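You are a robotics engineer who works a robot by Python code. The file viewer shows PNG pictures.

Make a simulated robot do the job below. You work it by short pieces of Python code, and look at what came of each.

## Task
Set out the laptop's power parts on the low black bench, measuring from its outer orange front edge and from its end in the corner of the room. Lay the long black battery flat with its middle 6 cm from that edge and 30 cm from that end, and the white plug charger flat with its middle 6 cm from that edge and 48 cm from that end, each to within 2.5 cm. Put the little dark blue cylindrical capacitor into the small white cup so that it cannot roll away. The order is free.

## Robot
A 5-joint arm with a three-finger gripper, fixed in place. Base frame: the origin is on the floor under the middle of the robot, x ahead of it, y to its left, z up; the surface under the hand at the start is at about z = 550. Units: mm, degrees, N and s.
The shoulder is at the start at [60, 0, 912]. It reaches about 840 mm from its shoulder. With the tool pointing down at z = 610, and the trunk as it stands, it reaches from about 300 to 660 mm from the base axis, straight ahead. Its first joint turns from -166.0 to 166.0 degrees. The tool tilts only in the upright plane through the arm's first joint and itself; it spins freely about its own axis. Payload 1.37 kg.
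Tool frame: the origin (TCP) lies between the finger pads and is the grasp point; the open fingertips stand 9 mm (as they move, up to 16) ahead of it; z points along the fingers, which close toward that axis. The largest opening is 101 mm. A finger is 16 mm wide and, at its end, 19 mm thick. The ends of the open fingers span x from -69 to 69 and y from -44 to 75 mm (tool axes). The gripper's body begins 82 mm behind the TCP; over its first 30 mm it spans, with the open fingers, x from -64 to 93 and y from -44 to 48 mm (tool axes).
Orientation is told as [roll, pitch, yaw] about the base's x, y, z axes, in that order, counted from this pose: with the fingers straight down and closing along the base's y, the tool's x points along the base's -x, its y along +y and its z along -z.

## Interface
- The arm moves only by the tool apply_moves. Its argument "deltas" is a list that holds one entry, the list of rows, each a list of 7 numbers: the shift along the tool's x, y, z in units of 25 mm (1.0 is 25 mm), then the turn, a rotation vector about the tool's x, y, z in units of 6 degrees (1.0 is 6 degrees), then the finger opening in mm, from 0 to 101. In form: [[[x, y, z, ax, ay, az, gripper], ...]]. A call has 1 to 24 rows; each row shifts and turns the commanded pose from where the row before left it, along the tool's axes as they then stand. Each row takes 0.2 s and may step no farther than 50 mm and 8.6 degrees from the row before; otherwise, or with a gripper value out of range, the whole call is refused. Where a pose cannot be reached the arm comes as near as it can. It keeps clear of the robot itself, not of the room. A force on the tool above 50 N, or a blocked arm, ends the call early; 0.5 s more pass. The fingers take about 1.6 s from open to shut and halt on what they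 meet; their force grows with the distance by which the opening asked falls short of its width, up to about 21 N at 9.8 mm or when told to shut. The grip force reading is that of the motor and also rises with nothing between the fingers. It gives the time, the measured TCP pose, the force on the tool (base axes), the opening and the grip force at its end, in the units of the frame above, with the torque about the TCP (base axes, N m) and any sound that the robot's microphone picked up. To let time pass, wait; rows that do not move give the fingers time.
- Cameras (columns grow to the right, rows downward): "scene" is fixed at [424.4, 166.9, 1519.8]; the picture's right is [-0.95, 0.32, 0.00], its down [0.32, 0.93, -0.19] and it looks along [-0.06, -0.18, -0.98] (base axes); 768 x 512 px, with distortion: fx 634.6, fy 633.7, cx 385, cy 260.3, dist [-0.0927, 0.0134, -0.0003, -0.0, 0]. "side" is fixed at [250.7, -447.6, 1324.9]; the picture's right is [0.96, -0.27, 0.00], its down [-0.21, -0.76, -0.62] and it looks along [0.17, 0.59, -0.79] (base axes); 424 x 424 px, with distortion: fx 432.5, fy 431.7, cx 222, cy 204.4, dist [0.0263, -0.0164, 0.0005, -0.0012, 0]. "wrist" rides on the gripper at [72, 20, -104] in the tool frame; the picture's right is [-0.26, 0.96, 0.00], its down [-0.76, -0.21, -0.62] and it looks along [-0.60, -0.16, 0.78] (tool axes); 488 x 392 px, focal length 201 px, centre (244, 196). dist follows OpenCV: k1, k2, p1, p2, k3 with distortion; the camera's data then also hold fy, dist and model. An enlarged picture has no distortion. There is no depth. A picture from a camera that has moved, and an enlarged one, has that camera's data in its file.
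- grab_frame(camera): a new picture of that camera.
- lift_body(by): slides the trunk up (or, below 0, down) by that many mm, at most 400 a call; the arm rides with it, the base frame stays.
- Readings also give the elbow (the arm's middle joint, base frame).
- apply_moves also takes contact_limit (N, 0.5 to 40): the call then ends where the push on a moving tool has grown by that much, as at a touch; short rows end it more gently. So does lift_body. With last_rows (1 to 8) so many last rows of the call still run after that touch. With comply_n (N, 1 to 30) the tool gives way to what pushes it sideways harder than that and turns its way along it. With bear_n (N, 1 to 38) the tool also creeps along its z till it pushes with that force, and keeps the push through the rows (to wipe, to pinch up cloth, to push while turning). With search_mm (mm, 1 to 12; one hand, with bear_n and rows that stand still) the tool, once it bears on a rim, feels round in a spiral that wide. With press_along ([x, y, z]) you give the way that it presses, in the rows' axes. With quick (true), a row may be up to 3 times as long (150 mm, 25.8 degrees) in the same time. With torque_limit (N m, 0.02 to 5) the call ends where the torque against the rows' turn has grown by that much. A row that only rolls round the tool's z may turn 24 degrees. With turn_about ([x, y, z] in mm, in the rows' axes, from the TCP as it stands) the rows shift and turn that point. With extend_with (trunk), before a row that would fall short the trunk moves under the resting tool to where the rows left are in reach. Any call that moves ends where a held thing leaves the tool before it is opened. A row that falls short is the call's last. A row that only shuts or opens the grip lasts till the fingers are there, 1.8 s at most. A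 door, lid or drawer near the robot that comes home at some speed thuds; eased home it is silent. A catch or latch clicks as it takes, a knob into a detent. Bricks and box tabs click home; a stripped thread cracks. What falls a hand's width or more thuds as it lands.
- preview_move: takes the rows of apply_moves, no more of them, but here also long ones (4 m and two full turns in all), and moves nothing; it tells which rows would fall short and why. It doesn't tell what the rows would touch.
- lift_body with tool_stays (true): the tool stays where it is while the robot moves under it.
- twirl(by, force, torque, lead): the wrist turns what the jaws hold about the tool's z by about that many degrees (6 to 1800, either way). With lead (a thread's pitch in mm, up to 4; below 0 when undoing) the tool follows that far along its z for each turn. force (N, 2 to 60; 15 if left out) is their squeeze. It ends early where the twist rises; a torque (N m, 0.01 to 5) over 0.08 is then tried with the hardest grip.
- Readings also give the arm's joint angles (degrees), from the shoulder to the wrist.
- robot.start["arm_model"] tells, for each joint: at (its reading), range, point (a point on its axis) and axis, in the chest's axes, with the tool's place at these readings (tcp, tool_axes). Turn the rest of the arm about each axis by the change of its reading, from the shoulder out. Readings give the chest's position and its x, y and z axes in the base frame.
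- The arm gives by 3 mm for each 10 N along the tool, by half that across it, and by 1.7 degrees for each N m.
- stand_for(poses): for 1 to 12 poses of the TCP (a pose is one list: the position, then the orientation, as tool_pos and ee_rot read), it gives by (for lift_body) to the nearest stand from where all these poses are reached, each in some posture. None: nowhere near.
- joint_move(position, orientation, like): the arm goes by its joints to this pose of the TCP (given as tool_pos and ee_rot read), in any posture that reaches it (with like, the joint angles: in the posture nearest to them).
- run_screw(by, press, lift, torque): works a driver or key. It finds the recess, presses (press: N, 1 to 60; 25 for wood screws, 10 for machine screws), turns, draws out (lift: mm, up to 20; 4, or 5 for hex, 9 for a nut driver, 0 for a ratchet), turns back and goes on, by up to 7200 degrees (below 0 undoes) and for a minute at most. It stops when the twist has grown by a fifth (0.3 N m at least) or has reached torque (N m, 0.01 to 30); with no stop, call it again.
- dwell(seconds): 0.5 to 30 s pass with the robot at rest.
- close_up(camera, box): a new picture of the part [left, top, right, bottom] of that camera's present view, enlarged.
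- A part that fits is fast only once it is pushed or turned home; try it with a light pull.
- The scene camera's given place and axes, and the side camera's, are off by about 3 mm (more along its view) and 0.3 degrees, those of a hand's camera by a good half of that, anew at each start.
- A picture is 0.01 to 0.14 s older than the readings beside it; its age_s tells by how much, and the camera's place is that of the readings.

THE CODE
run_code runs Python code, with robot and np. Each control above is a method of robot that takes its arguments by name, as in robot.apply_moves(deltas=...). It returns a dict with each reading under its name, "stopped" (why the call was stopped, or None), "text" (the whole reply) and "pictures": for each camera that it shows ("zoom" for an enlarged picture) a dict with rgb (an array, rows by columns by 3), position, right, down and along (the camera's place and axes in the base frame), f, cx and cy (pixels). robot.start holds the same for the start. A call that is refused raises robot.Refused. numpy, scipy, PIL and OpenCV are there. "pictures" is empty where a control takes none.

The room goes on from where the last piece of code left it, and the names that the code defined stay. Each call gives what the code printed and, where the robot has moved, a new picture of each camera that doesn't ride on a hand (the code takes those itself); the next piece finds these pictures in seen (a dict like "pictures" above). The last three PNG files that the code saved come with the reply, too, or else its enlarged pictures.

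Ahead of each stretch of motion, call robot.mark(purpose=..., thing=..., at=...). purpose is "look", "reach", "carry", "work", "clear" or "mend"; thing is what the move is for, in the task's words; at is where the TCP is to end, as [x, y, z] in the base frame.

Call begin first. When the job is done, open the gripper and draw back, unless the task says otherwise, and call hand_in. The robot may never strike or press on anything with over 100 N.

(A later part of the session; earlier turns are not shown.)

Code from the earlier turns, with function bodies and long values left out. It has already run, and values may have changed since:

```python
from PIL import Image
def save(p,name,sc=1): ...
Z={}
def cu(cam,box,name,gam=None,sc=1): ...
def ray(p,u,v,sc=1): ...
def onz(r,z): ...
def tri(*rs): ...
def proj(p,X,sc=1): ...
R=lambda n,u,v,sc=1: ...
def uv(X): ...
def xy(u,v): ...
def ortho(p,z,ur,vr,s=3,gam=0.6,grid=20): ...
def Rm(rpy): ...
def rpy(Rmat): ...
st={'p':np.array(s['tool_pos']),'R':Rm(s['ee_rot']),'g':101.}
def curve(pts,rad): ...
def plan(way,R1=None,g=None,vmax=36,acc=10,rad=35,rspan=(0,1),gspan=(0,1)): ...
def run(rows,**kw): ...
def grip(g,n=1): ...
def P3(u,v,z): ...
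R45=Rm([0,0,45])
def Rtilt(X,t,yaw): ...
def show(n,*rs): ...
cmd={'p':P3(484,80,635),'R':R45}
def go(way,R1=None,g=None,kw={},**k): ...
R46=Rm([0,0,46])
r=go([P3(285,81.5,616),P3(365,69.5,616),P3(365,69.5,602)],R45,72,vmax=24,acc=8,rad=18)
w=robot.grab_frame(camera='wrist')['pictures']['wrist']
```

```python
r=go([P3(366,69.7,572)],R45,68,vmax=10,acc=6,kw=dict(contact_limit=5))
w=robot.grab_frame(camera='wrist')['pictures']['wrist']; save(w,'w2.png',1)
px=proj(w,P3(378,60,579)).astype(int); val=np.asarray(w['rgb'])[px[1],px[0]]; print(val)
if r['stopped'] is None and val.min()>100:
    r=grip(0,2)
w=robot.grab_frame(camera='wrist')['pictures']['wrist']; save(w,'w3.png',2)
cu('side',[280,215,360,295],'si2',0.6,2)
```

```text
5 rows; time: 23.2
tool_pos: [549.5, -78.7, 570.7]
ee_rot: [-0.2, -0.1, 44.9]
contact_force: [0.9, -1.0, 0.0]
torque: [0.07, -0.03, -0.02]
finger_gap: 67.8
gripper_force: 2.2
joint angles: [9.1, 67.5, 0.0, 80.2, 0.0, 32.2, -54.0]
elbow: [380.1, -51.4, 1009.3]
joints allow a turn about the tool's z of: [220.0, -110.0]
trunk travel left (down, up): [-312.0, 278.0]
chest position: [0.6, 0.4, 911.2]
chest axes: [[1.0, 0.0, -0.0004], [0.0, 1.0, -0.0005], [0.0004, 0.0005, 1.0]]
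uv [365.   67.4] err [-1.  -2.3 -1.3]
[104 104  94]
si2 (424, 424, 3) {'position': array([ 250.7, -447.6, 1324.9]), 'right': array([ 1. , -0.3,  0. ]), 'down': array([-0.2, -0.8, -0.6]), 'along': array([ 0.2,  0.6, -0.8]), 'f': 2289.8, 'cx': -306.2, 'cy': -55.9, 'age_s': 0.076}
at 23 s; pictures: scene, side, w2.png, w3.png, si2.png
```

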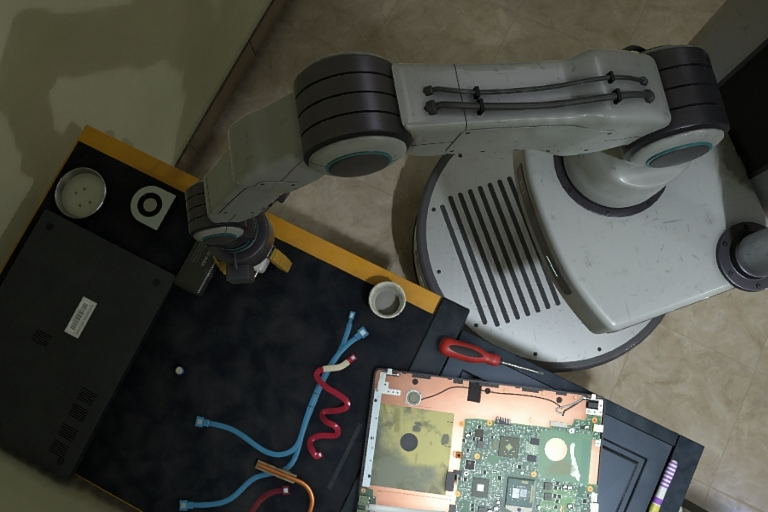

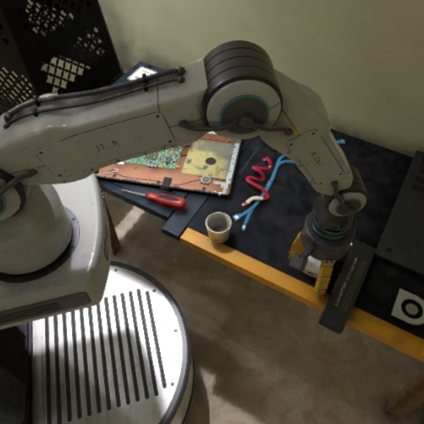

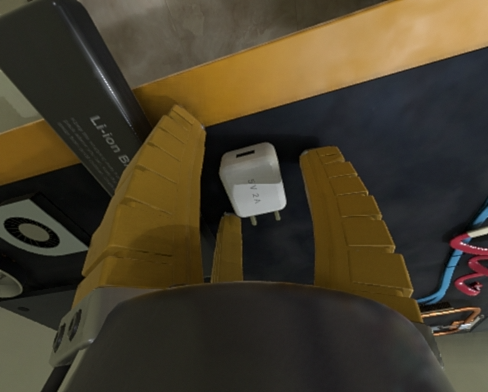

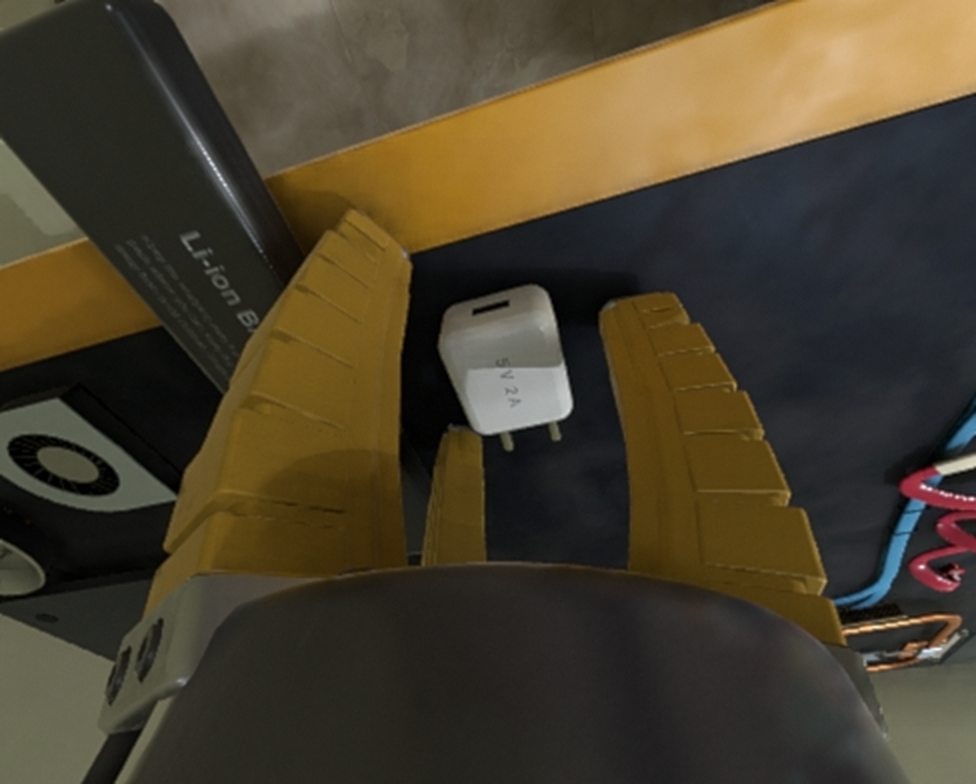

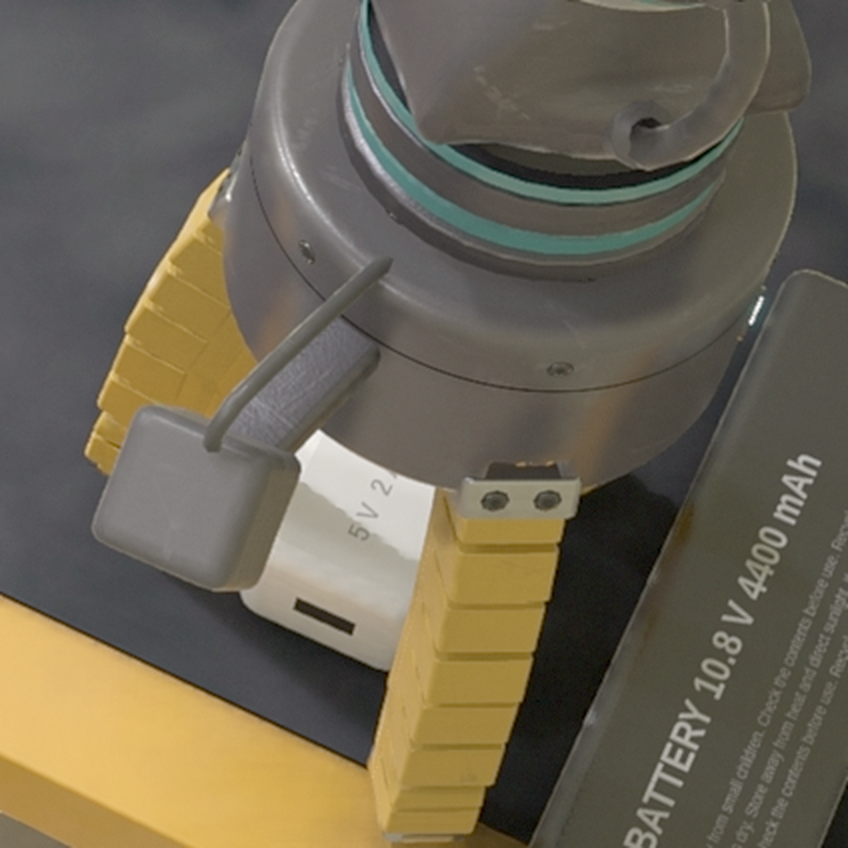

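```python
r=run([[-1.8/25,0.5/25,-2/25,0,0,0,56.],[0,0,0,0,0,0,0.],[0,0,0,0,0,0,0.]])
print(uv(st['p']))
cmd['p'],cmd['R']=st['p'],st['R']
w=robot.grab_frame(camera='wrist')['pictures']['wrist']; save(w,'w3.png',2)
cu('side',[280,215,360,295],'si2',0.6,2)
Image.fromarray(np.hstack([ortho(p,578,(320,420),(10,130),5) for p in (w,Z['si2'])])).save('o2.png')
```

```text
3 rows; time: 24.7
tool_pos: [550.1, -76.7, 573.4]
ee_rot: [-0.2, -0.1, 44.9]
contact_force: [-0.3, 0.4, 2.9]
mean force: [-0.41, 0.22, 2.51]
torque: [-0.01, 0.01, 0.0]
finger_gap: 39.4
gripper_force: 21.6
joint angles: [8.9, 67.1, 0.0, 80.2, 0.0, 32.6, -53.8]
elbow: [381.1, -48.5, 1014.1]
joints allow a turn about the tool's z of: [220.0, -110.0]
trunk travel left (down, up): [-312.0, 278.0]
chest position: [0.4, 0.4, 911.2]
chest axes: [[1.0, 0.0, -0.0002], [0.0, 1.0, -0.0005], [0.0002, 0.0005, 1.0]]
[366.   69.2]
si2 (424, 424, 3) {'position': array([ 250.7, -447.6, 1324.9]), 'right': array([ 1. , -0.3,  0. ]), 'down': array([-0.2, -0.8, -0.6]), 'along': array([ 0.2,  0.6, -0.8]), 'f': 2289.8, 'cx': -306.2, 'cy': -55.9, 'age_s': 0.046}
at 25 s; pictures: scene, side, w3.png, si2.png, o2.png
```

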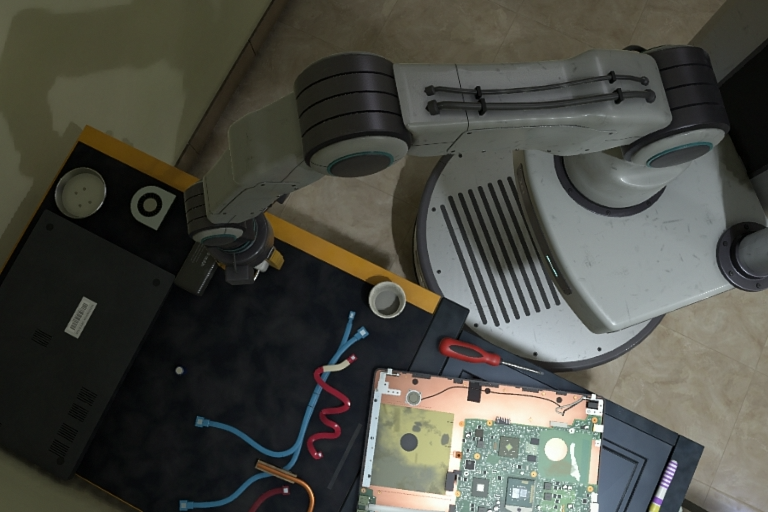

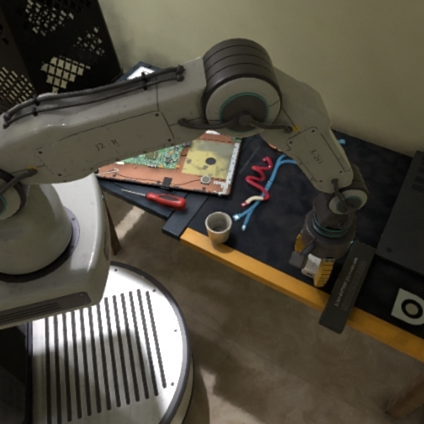

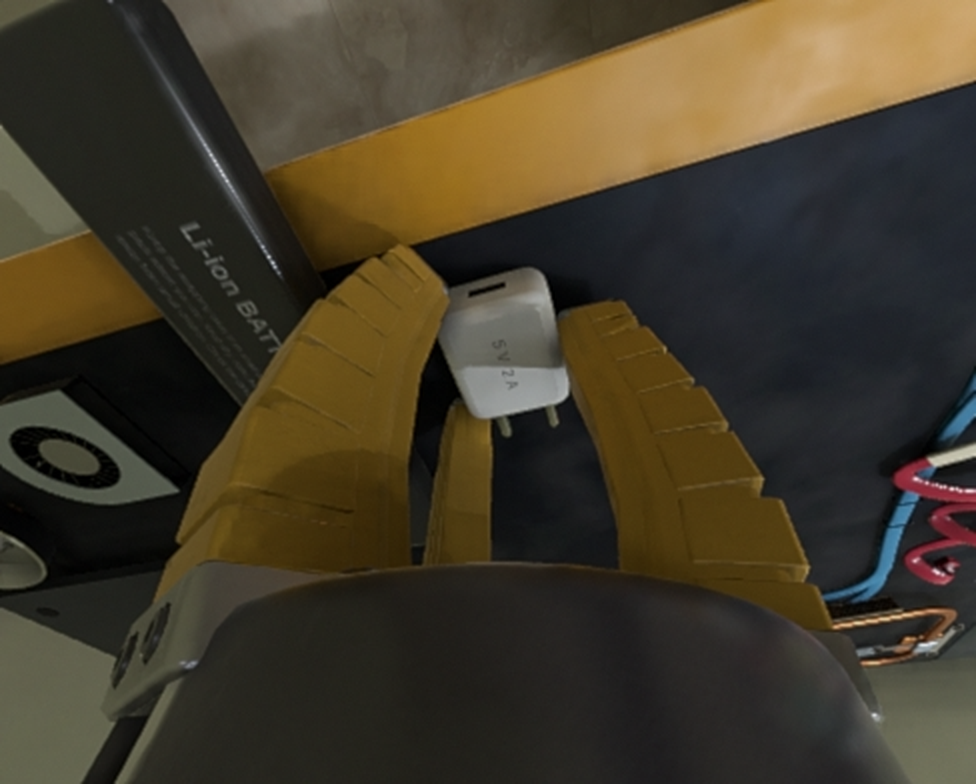

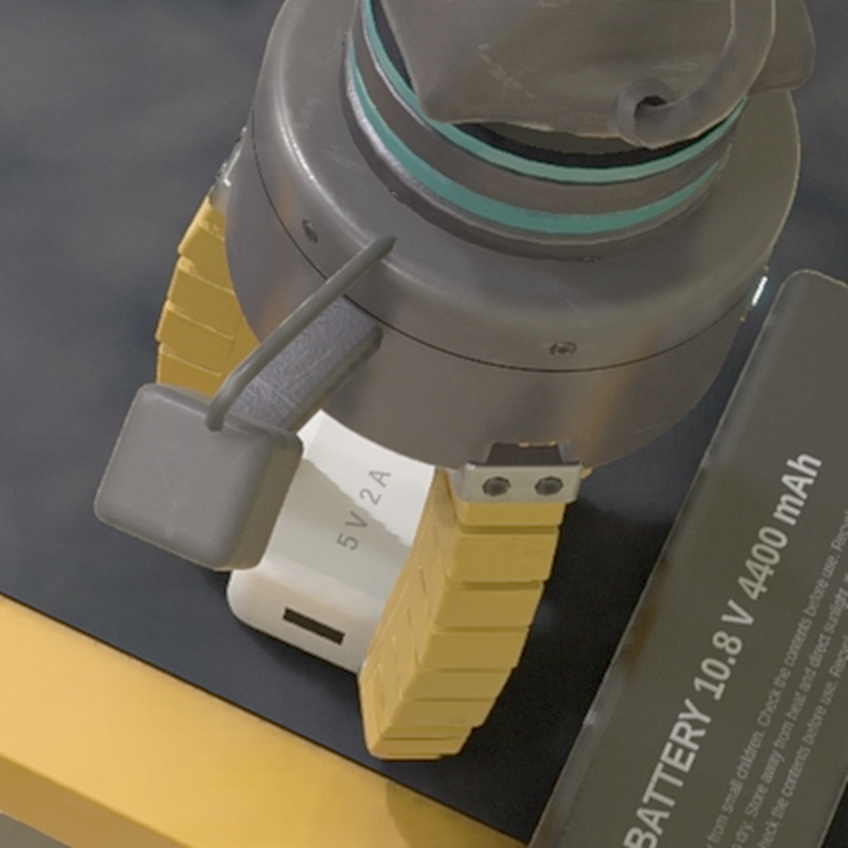

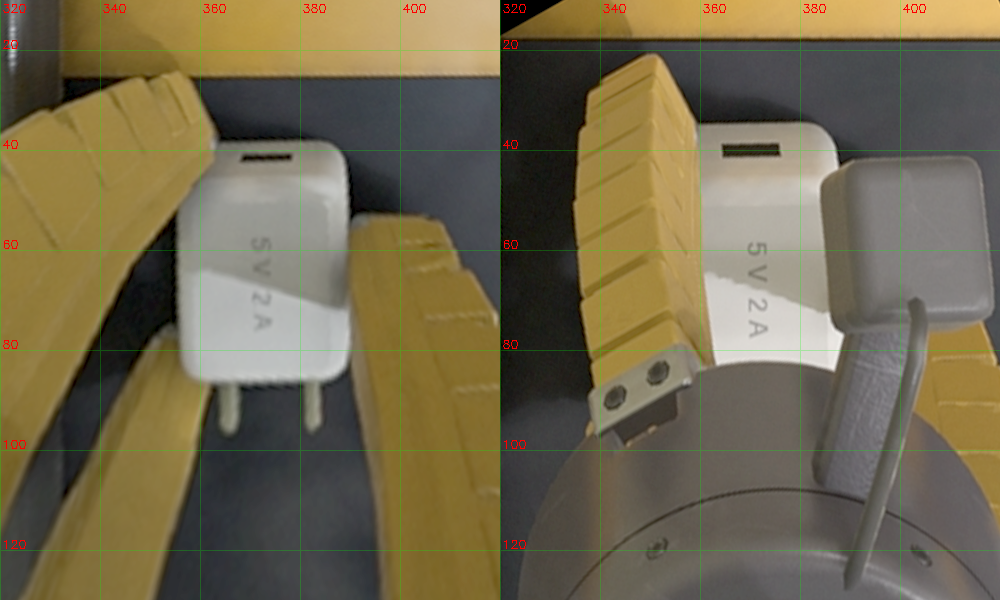

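```python
robot.mark(purpose='carry',thing='white plug charger',at=[float(x) for x in P3(474,59,573)])
r=go([P3(366,69,602),P3(474,59,602),P3(474,59,581)],R45,0,vmax=26,acc=8,rad=20)
if r['stopped'] is None:
    r=go([P3(474,59,571.5)],R45,0,vmax=3,acc=4,kw=dict(contact_limit=3))
w=robot.grab_frame(camera='wrist')['pictures']['wrist']; save(w,'w3.png',2)
cu('side',[220,195,300,275],'si2',0.6,2)
Image.fromarray(np.hstack([ortho(p,578,(430,530),(0,120),5) for p in (w,Z['si2'])])).save('o2.png')
```

```text
9 rows; time: 26.8
tool_pos: [467.1, -6.8, 579.8]
ee_rot: [-0.1, -0.1, 44.9]
contact_force: [-0.6, -0.2, -0.8]
torque: [-0.01, 0.0, 0.03]
finger_gap: 39.2
gripper_force: 20.4
joint angles: [1.1, 58.1, 0.0, 107.0, 0.0, 14.9, -46.0]
elbow: [365.2, -4.7, 1059.1]
joints allow a turn about the tool's z of: [210.0, -120.0]
trunk travel left (down, up): [-312.0, 278.0]
chest position: [0.5, 0.6, 911.2]
chest axes: [[1.0, 0.0, -0.0003], [0.0, 1.0, -0.0007], [0.0003, 0.0007, 1.0]]
uv [474.1  59.8] err [ 0.5  0.7 -1.2]
4 rows; time: 28.3
tool_pos: [468.1, -5.8, 573.7]
ee_rot: [-0.2, -0.1, 44.9]
contact_force: [0.1, 0.1, 1.5]
torque: [-0.02, 0.04, -0.02]
finger_gap: 39.4
gripper_force: 20.9
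joint angles: [1.0, 59.2, 0.0, 106.4, 0.0, 14.4, -45.9]
elbow: [370.0, -5.5, 1057.6]
joints allow a turn about the tool's z of: [210.0, -120.0]
trunk travel left (down, up): [-312.0, 278.0]
chest position: [0.4, 0.6, 911.2]
chest axes: [[1.0, 0.0, -0.0002], [0.0, 1.0, -0.0007], [0.0002, 0.0007, 1.0]]
stopped in row 4: the force on the tool changed by as much as was asked; the commanded pose now lies on the row's line, as far along as the tool got
uv [474.1  61.2] err [1.5 1.7 2.2]
si2 (424, 424, 3) {'position': array([ 250.7, -447.6, 1324.9]), 'right': array([ 1. , -0.3,  0. ]), 'down': array([-0.2, -0.8, -0.6]), 'along': array([ 0.2,  0.6, -0.8]), 'f': 2289.8, 'cx': 10.7, 'cy': 49.9, 'age_s': 0.06}
at 28 s; pictures: scene, side, w3.png, si2.png, o2.png
```

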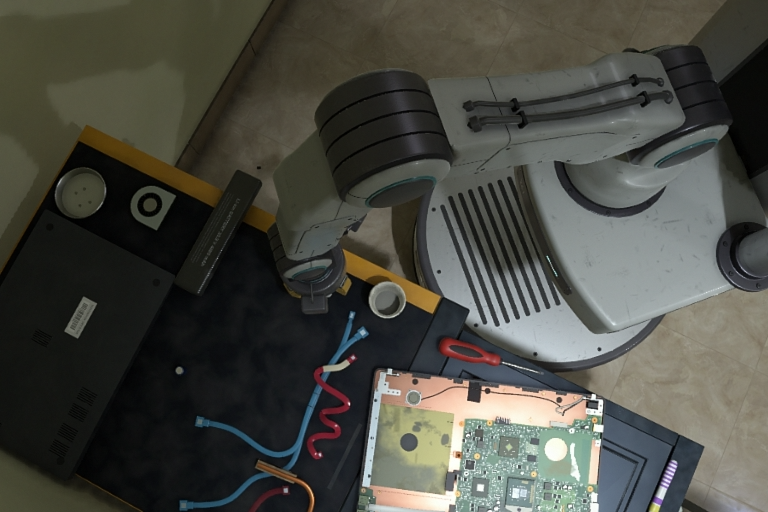

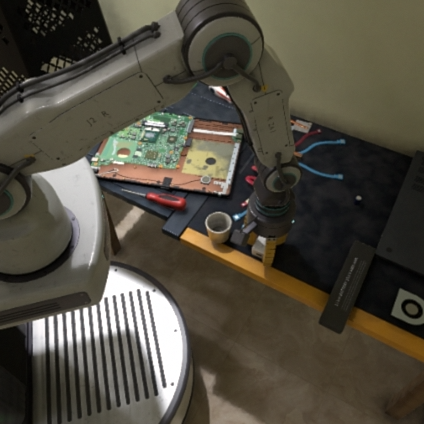

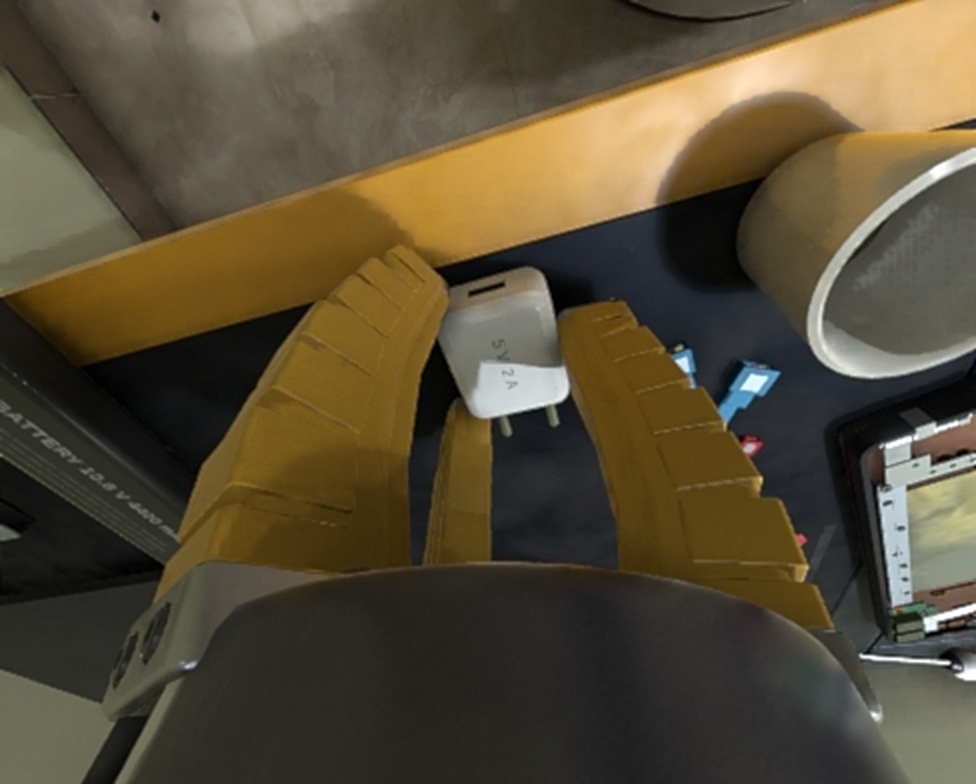

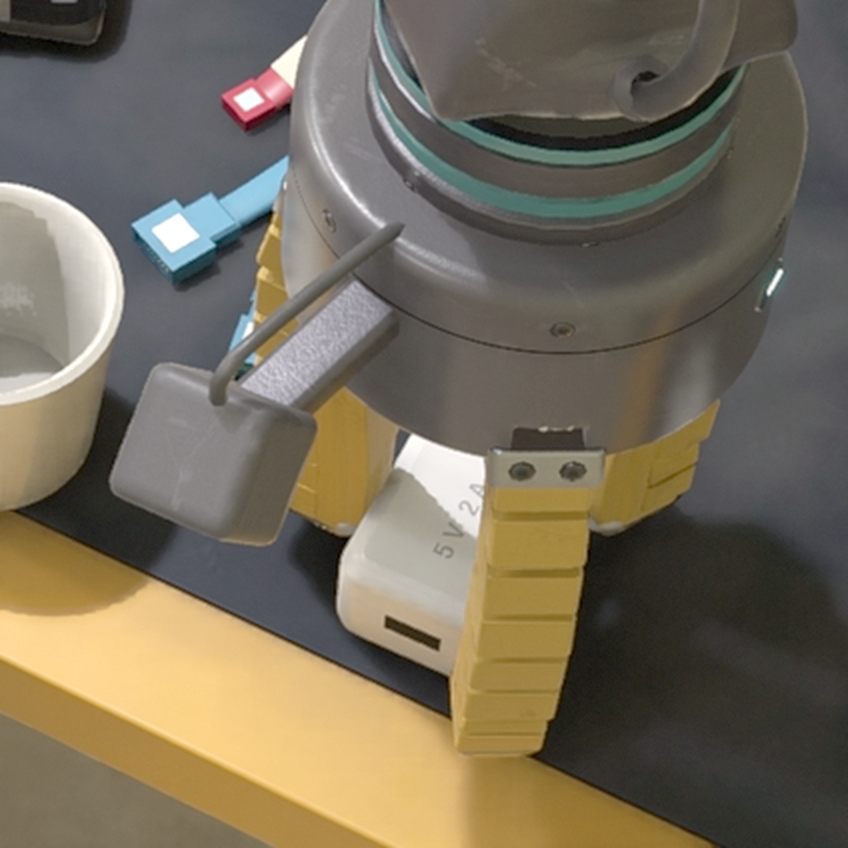

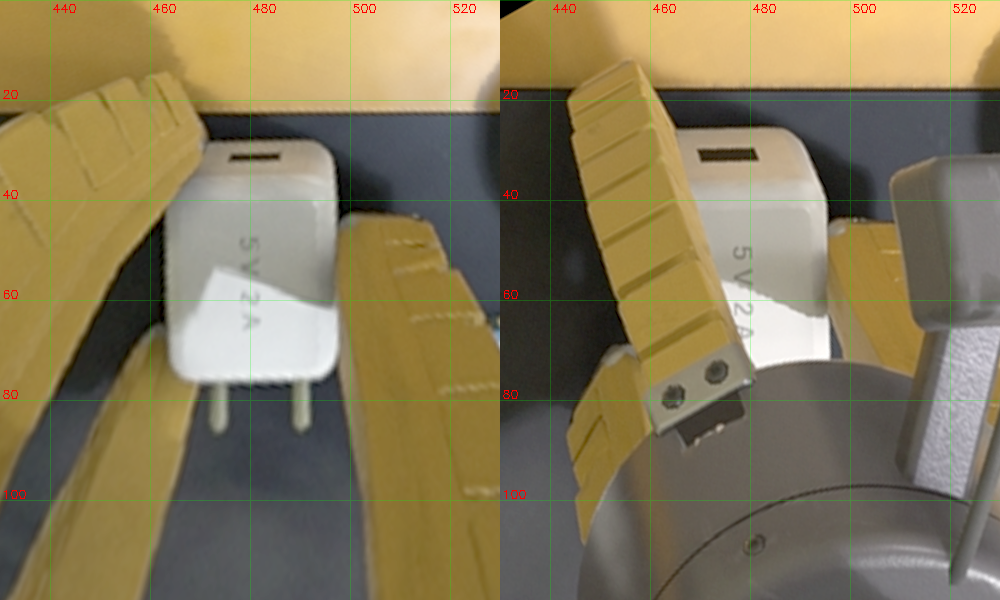

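```python
def toolray(p,u,v,sc,Rt,pt):
    o,d=ray(p,u,v,sc); return Rt.T@(o-pt),Rt.T@d
def onx(r,x): o,d=r; return o+d*(x-o[0])/d[0]
print(toolray(w,0,0,1,st['R'],st['p'])[0])
for g,a,b in [(98.4,(696,291),(770,290)),(84.6,(653,296),(720,290)),(70.5,(618,300),(683,292)),(61.9,(603,304),(662,294)),(39.4,(565,310),(624,301))]:
    print(g,onx(toolray(w,*a,2,st['R'],st['p']),7.5),onx(toolray(w,*b,2,st['R'],st['p']),7.5))
cu('wrist',[260,130,380,250],'wf',0.7,2)
capxy=np.array([709.3,57.0])
keep=dict(st)
for t in (12,13,14,15,16,17,18):
    Rt=Rtilt(capxy,t,35); X=np.r_[capxy,566]-7*Rt[:,2]
    rows=plan([st['p']+[0,0,50],X-60*Rt[:,2],X],Rt,40,rspan=(.15,.75))
    print(t,X,len(rows),robot.preview_move(deltas=[rows])['text'])
```

```text
[  72.7   19.2 -105.9]
98.4 [ 7.5 65.7  7.3] [ 7.5 81.6 -1.6]
84.6 [ 7.5 54.2 10.4] [ 7.5 71.3  4.6]
70.5 [ 7.5 44.2 13.2] [ 7.5 62.4  8.5]
61.9 [ 7.5 39.4 13. ] [ 7.5 56.9 10.3]
39.4 [ 7.5 27.5 15.2] [ 7.5 45.7 11.7]
wf (392, 488, 3) {'position': array([402.7, -43.4, 679.4]), 'right': array([-0.5,  0.9, -0. ]), 'down': array([0.7, 0.4, 0.6]), 'along': array([ 0.5,  0.3, -0.8]), 'f': 656.3, 'cx': -4.3, 'cy': 215.6, 'age_s': 0.035}
12 [707.9  56.9 572.8] 13 would fall short: row 12 (row 12: the arm is stretched; short by 6.0 mm and 0.0 degrees; the last pose is in reach with the trunk moved by -50.0 mm; with extend_with the robot looks for a place from which the rows are in reach)
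13 [707.7  56.9 572.8] 13 every row is in reach
14 [707.6  56.9 572.8] 13 every row is in reach
15 [707.5  56.8 572.8] 13 every row is in reach
16 [707.4  56.8 572.7] 13 every row is in reach
17 [707.3  56.8 572.7] 13 every row is in reach
18 [707.1  56.8 572.7] 13 every row is in reach
at 28 s; pictures: scene, side, wf.png
```

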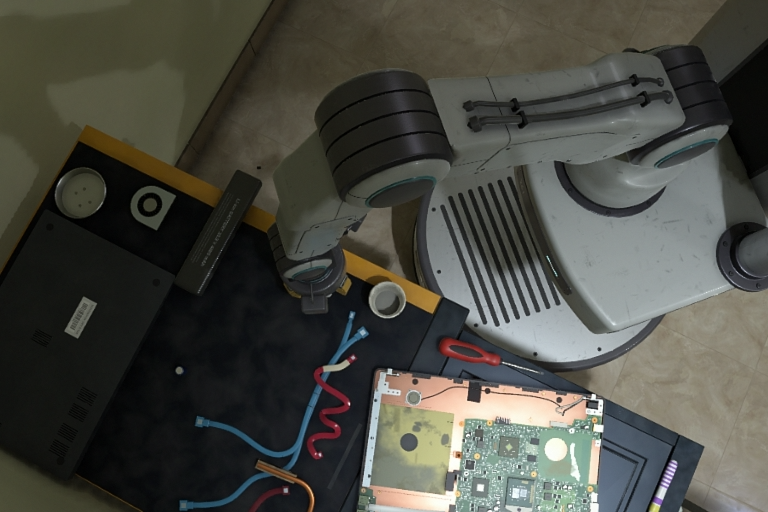

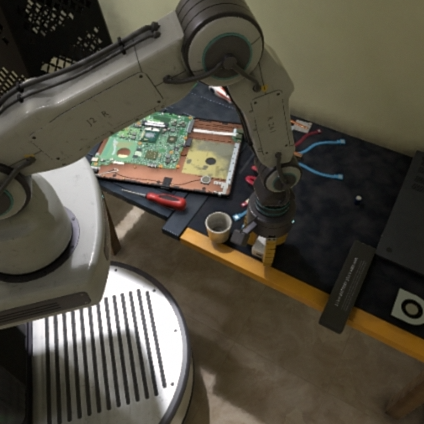

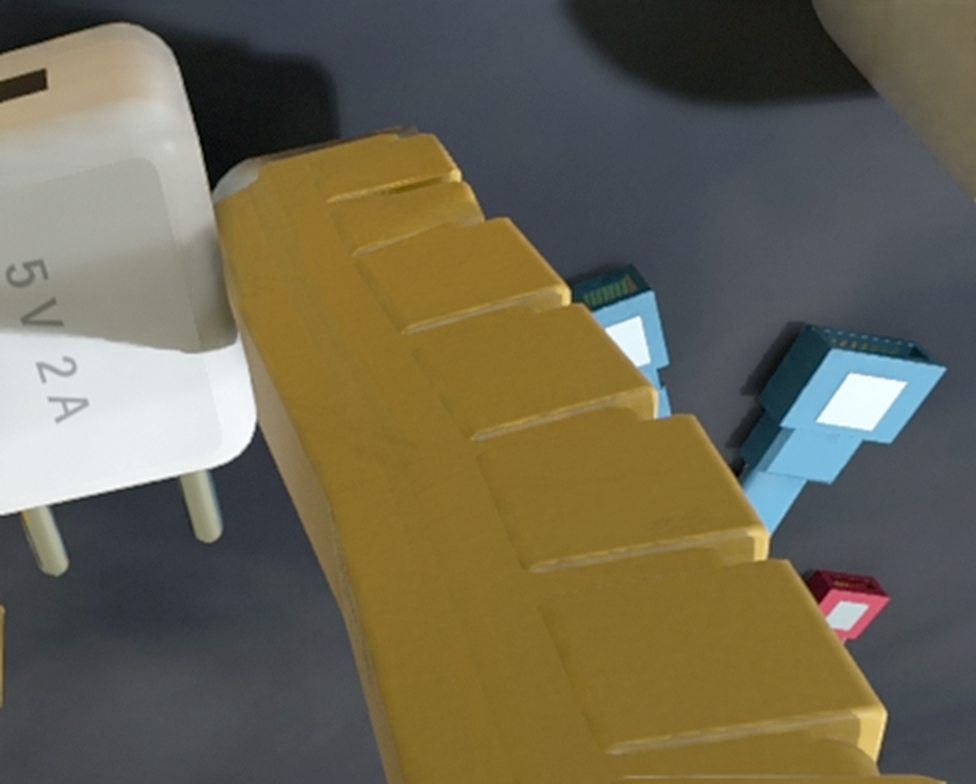

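```python
robot.mark(purpose='clear',thing='white plug charger',at=[float(x) for x in P3(474,60,615)])
r=grip(56)
cmd['p'],cmd['R']=st['p'],R45
Rt=Rtilt(capxy,15,35); Xg=np.r_[capxy,562.5]-15.5*Rt[:,2]
robot.mark(purpose='reach',thing='dark blue capacitor',at=[float(x) for x in Xg])
r=go([st['p']+[0,0,55],Xg-58*Rt[:,2],Xg-28*Rt[:,2]],Rt,40,vmax=36,acc=9,rad=28,rspan=(.15,.75),gspan=(.25,.4))
w=robot.grab_frame(camera='wrist')['pictures']['wrist']; save(w,'w3.png',2)
px=proj(w,np.r_[capxy,565]); print(px)
cu('wrist',[int(px[0]-50),int(px[1]-40),int(px[0]+50),int(px[1]+40)],'wc',0.6,2)
cu('side',[323,163,395,235],'si2',0.6,2)
```

```text
1 rows; time: 29.1
tool_pos: [468.2, -5.4, 573.4]
ee_rot: [-0.1, -0.1, 44.9]
contact_force: [0.5, 0.9, 0.5]
mean force: [-0.13, -0.01, -0.03]
torque: [0.01, -0.01, 0.01]
finger_gap: 54.5
gripper_force: 2.9
joint angles: [0.9, 59.2, 0.0, 106.3, 0.0, 14.4, -45.8]
elbow: [370.0, -5.5, 1057.6]
joints allow a turn about the tool's z of: [210.0, -120.0]
trunk travel left (down, up): [-312.0, 278.0]
chest position: [0.4, 0.6, 911.2]
chest axes: [[1.0, 0.0, -0.0002], [0.0, 1.0, -0.0007], [0.0002, 0.0007, 1.0]]
13 rows; time: 32.2
tool_pos: [697.6, 54.6, 604.8]
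ee_rot: [-7.6, -12.9, 35.8]
contact_force: [-0.2, -0.1, -0.1]
torque: [0.0, 0.02, 0.01]
finger_gap: 39.3
gripper_force: 3.2
joint angles: [-5.0, 78.6, 0.0, 44.0, 0.0, 42.4, -29.9]
elbow: [397.3, 32.0, 948.0]
joints allow a turn about the tool's z of: [200.0, -140.0]
trunk travel left (down, up): [-312.0, 278.0]
chest position: [0.8, 0.8, 911.2]
chest axes: [[1.0, 0.0, -0.0006], [0.0, 1.0, -0.0009], [0.0006, 0.0009, 1.0]]
uv [354.9 266.4] err [-0.5 -1.4  0.3]
[244.1 157.8]
wc (392, 488, 3) {'position': array([601.7,  28.5, 687.9]), 'right': array([-0.3,  0.9, -0.1]), 'down': array([0.6, 0.2, 0.8]), 'along': array([ 0.8,  0.2, -0.6]), 'f': 980.5, 'cx': 244.0, 'cy': 386.3, 'age_s': 0.038}
si2 (424, 424, 3) {'position': array([ 250.7, -447.6, 1324.9]), 'right': array([ 1. , -0.3,  0. ]), 'down': array([-0.2, -0.8, -0.6]), 'along': array([ 0.2,  0.6, -0.8]), 'f': 2545.1, 'cx': -592.7, 'cy': 243.7, 'age_s': 0.063}
at 32 s; pictures: scene, side, w3.png, wc.png, si2.png
```

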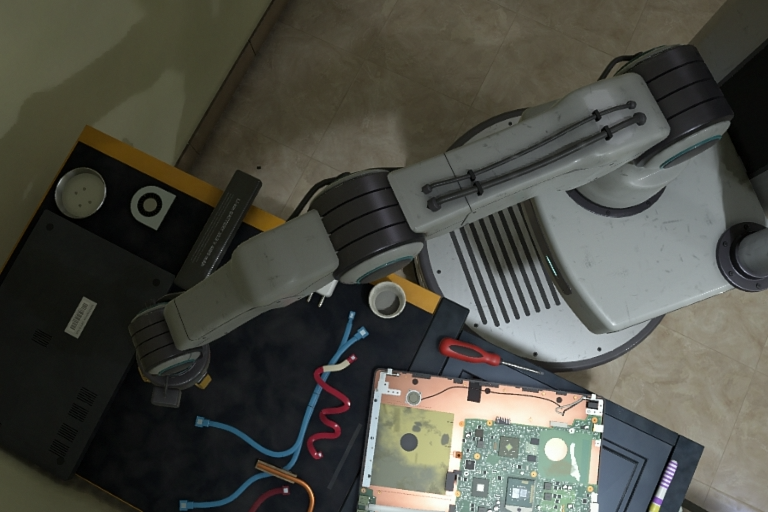

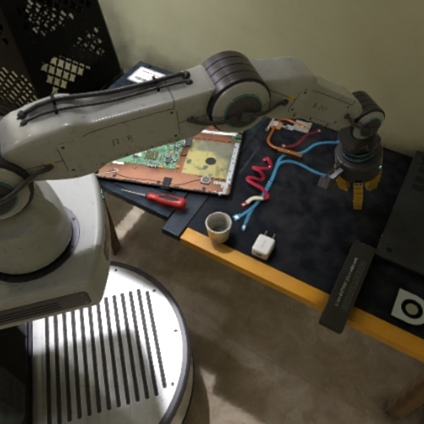

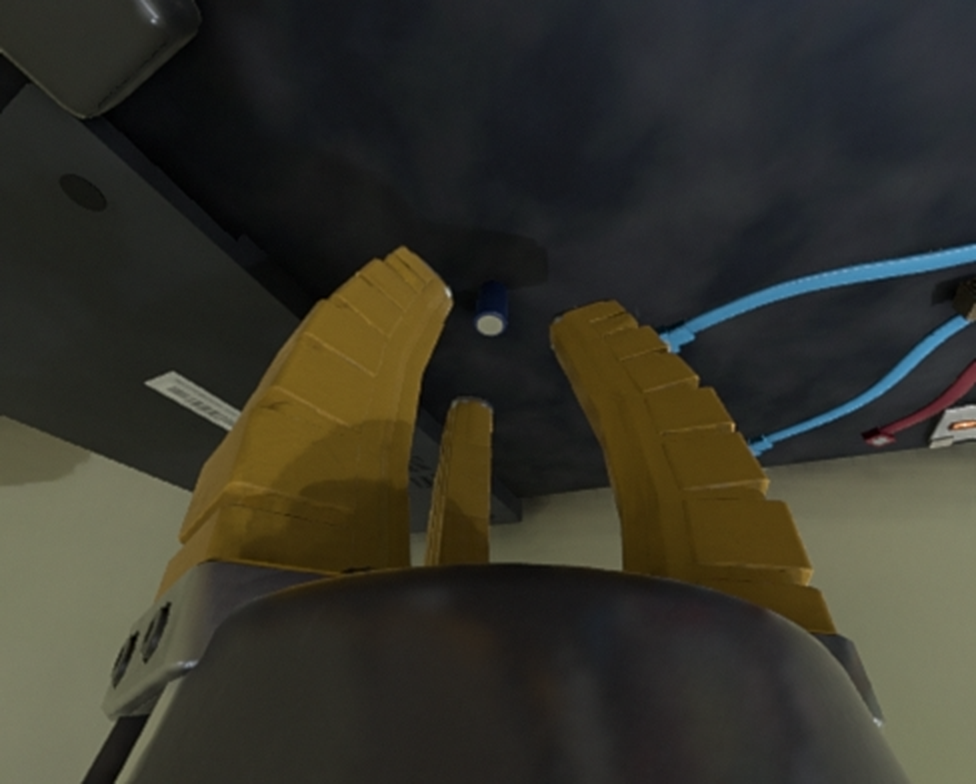

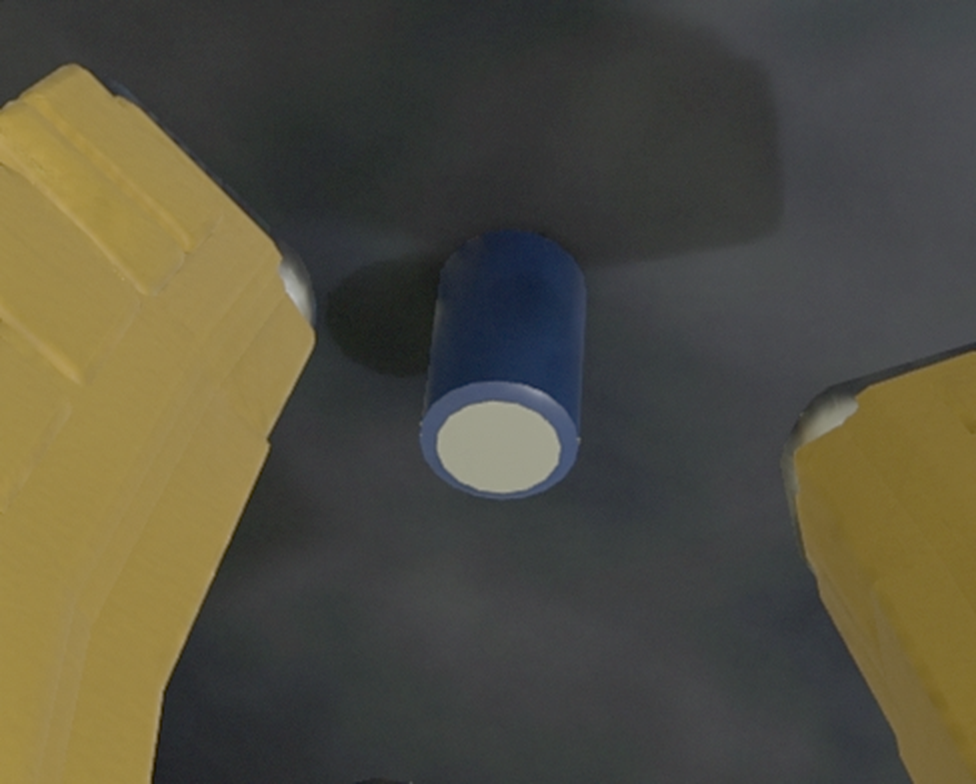

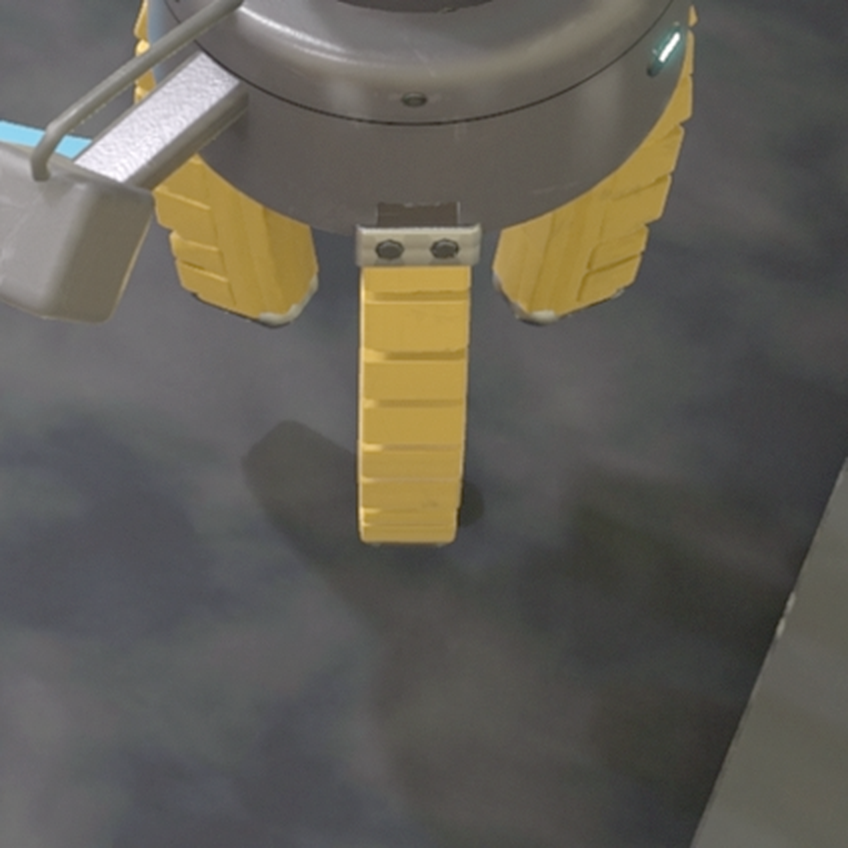

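```python
f=[R('sc_cap',377,260),R('si_cap',422,410,2),R('w_cap',488,411,2),R('wc',498,447,2)]
show('all',*f); show('sc+wc',f[0],f[3]); show('si+wc',f[1],f[3]); show('sc si wc',f[0],f[1],f[3])
for z in (571,572,573,574): print(z,[onz(q,z)[:2] for q in f])
print('bottom',[onz(R('wc',512,283,2),z) for z in (551,552,553)])
o,d=f[3]; 
print('dia',np.linalg.norm(onz(R('wc',421,438,2),573)-onz(R('wc',580,442,2),573)),np.linalg.norm(onz(R('sc_cap',379,215),573)-onz(R('sc_cap',379,304),573)))
```

```text
all [709.4  57.5 572. ] [348.6 276.8] [2.4, 0.6, 1.8, 1.4]
sc+wc [709.8  56.6 570.9] [347.7 276.5] [1.7, 1.7]
si+wc [710.7  58.7 569.7] [348.5 278.5] [0.8, 0.8]
sc si wc [709.2  56.8 572.5] [348.2 276.1] [1.7, 0.7, 1.8]
571 [array([710.7,  55.2]), array([710.7,  58.5]), array([710. ,  59.4]), array([708.5,  57.9])]
572 [array([710.4,  55.3]), array([710.1,  57.8]), array([709.1,  59.3]), array([707.6,  57.6])]
573 [array([710.1,  55.4]), array([709.5,  57.2]), array([708.2,  59.1]), array([706.7,  57.4])]
574 [array([709.8,  55.6]), array([708.9,  56.5]), array([707.4,  59. ]), array([705.8,  57.1])]
bottom [array([708.1,  57.6, 551. ]), array([707.3,  57.4, 552. ]), array([706.5,  57.2, 553. ])]
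dia 12.639199258506745 13.034775127180374
at 32 s; pictures: none, as the robot has not moved
```

```python
capxy=np.array([709.2,58.0])
Rt=Rtilt(capxy,15,35); Xg=np.r_[capxy,564]-12.5*Rt[:,2]; print(Xg)
r=go([Xg],Rt,28,vmax=10,acc=6,gspan=(.3,1),kw=dict(contact_limit=4))
w=robot.grab_frame(camera='wrist')['pictures']['wrist']; save(w,'w3.png',2)
px=proj(w,np.r_[capxy,565]); print(px)
cu('wrist',[int(px[0]-50),int(px[1]-40),int(px[0]+50),int(px[1]+40)],'wc',0.6,2)
cu('side',[323,163,395,235],'si2',0.6,2)
```

```text
[706.   57.7 576.1]
5 rows; time: 33.9
tool_pos: [705.5, 57.7, 576.8]
ee_rot: [-7.5, -12.7, 35.8]
contact_force: [1.1, 0.0, -0.3]
torque: [-0.02, -0.02, 0.01]
finger_gap: 28.0
gripper_force: 4.0
joint angles: [-5.0, 86.2, 0.0, 32.5, 0.0, 46.5, -30.0]
elbow: [399.1, 30.8, 899.9]
joints allow a turn about the tool's z of: [200.0, -140.0]
trunk travel left (down, up): [-312.0, 278.0]
chest position: [0.8, 0.8, 911.2]
chest axes: [[1.0, 0.0, -0.0007], [0.0, 1.0, -0.0009], [0.0007, 0.0009, 1.0]]
uv [351.5 274.2] err [-0.5 -0.   0.7]
[243.9 177.6]
wc (392, 488, 3) {'position': array([609.4,  29.9, 659.7]), 'right': array([-0.3,  0.9, -0.1]), 'down': array([0.6, 0.2, 0.8]), 'along': array([ 0.8,  0.2, -0.6]), 'f': 980.5, 'cx': 248.9, 'cy': 288.7, 'age_s': 0.017}
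si2 (424, 424, 3) {'position': array([ 250.7, -447.6, 1324.9]), 'right': array([ 1. , -0.3,  0. ]), 'down': array([-0.2, -0.8, -0.6]), 'along': array([ 0.2,  0.6, -0.8]), 'f': 2545.1, 'cx': -592.7, 'cy': 243.7, 'age_s': 0.042}
at 34 s; pictures: scene, side, w3.png, wc.png, si2.png
```

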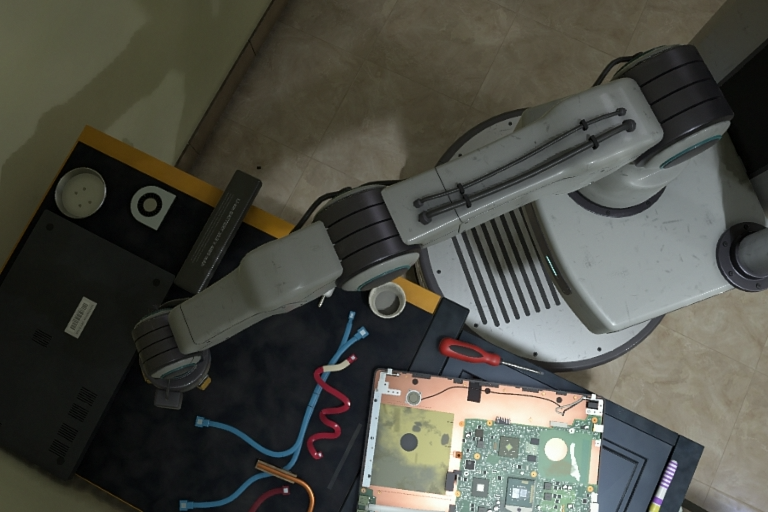

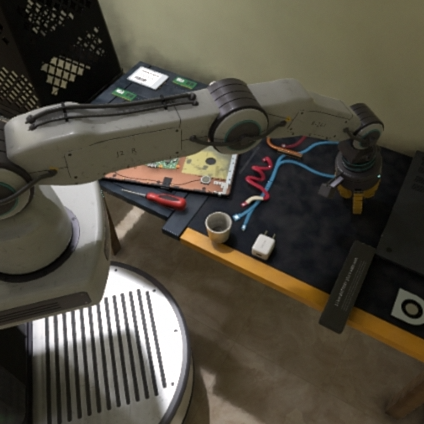

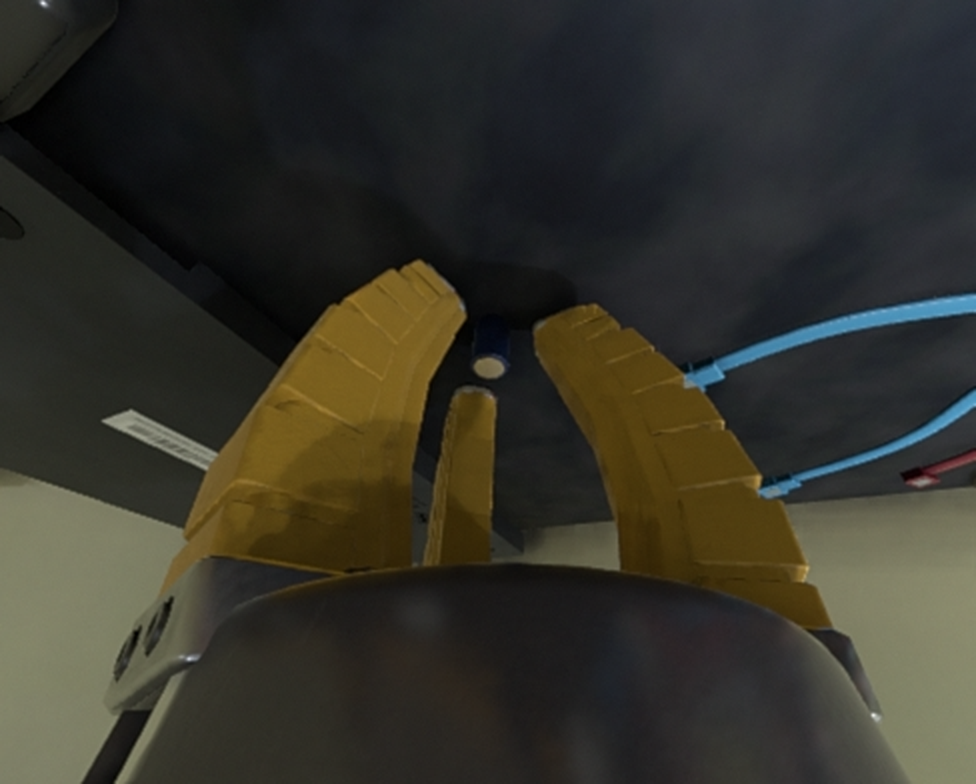

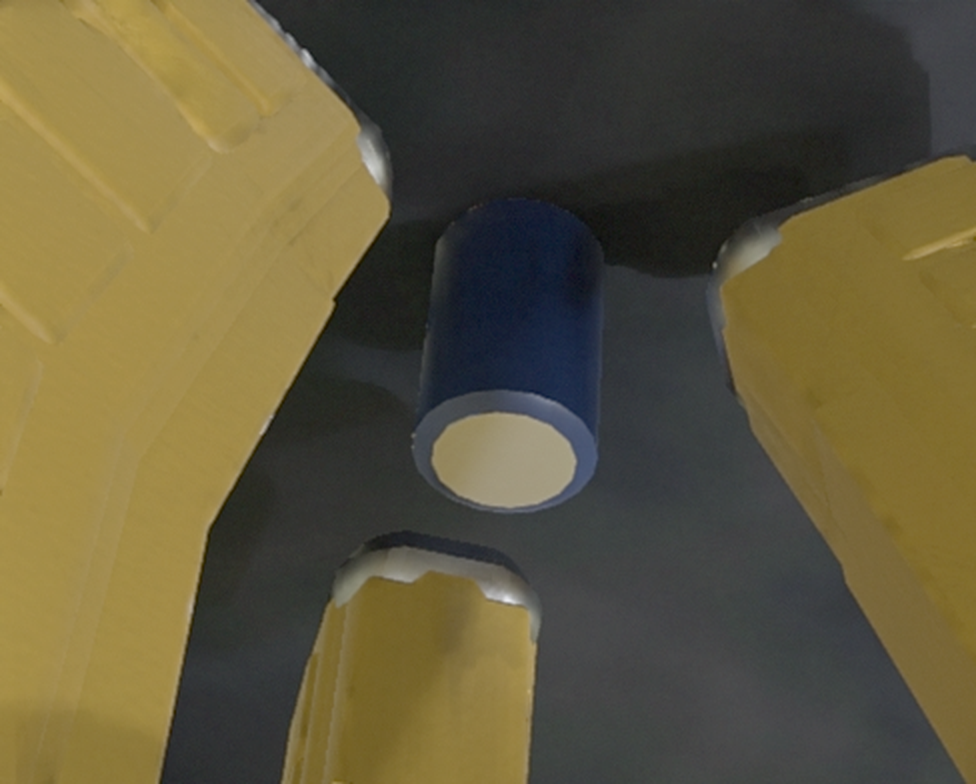

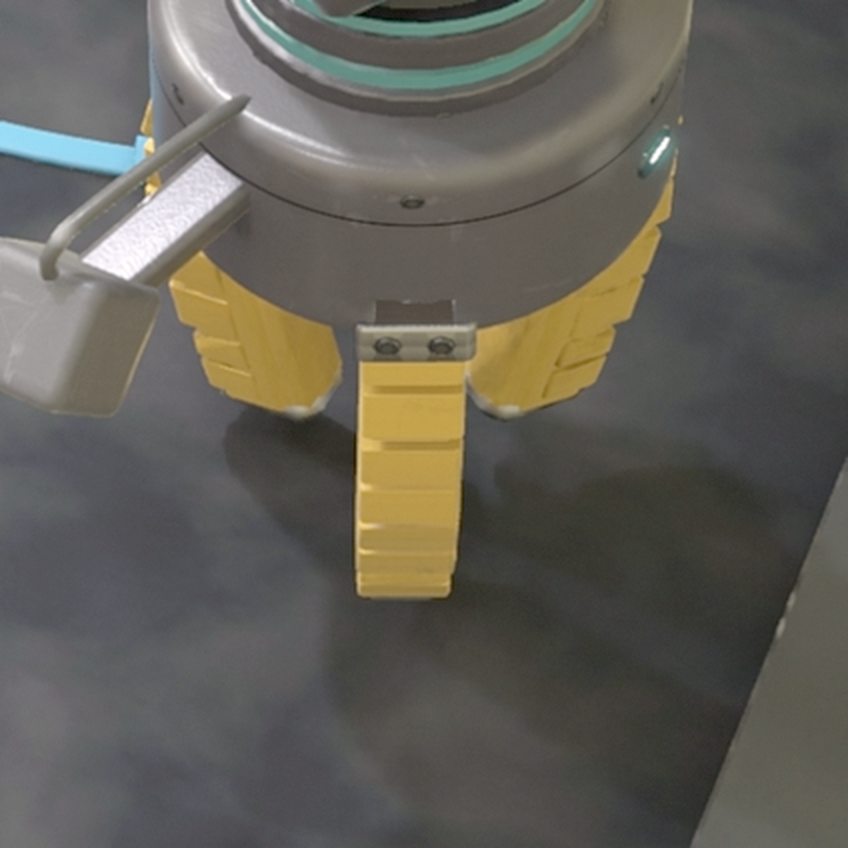

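```python
dz=cmd['R'].T@np.array([0,0,-1.5])/25
r=run([[*map(float,dz),0,0,0,20.],[0,0,0,0,0,0,13.],[0,0,0,0,0,0,0.],[0,0,0,0,0,0,0.]])
cmd['p']=cmd['p']+[0,0,-1.5]
w=robot.grab_frame(camera='wrist')['pictures']['wrist']
cu('wrist',[194,137,294,217],'wc',0.6,2)
```

```text
4 rows; time: 35.5
tool_pos: [706.8, 58.2, 580.3]
ee_rot: [-7.8, -13.3, 36.0]
contact_force: [0.2, 0.6, 5.6]
mean force: [0.37, 0.07, 3.12]
torque: [-0.02, -0.04, 0.01]
finger_gap: 0.2
gripper_force: 17.5
joint angles: [-5.0, 85.8, 0.0, 33.0, 0.0, 45.9, -30.0]
elbow: [396.4, 24.5, 900.3]
joints allow a turn about the tool's z of: [200.0, -140.0]
trunk travel left (down, up): [-312.0, 278.0]
chest position: [0.3, 0.8, 911.3]
chest axes: [[1.0, 0.0, -0.0001], [0.0, 1.0, -0.0008], [0.0001, 0.0008, 1.0]]
wc (392, 488, 3) {'position': array([609.9,  30.3, 663.2]), 'right': array([-0.3,  0.9, -0.1]), 'down': array([0.5, 0.2, 0.8]), 'along': array([ 0.8,  0.2, -0.6]), 'f': 980.5, 'cx': 244.0, 'cy': 288.7, 'age_s': 0.023}
at 35 s; pictures: scene, side, wc.png
```

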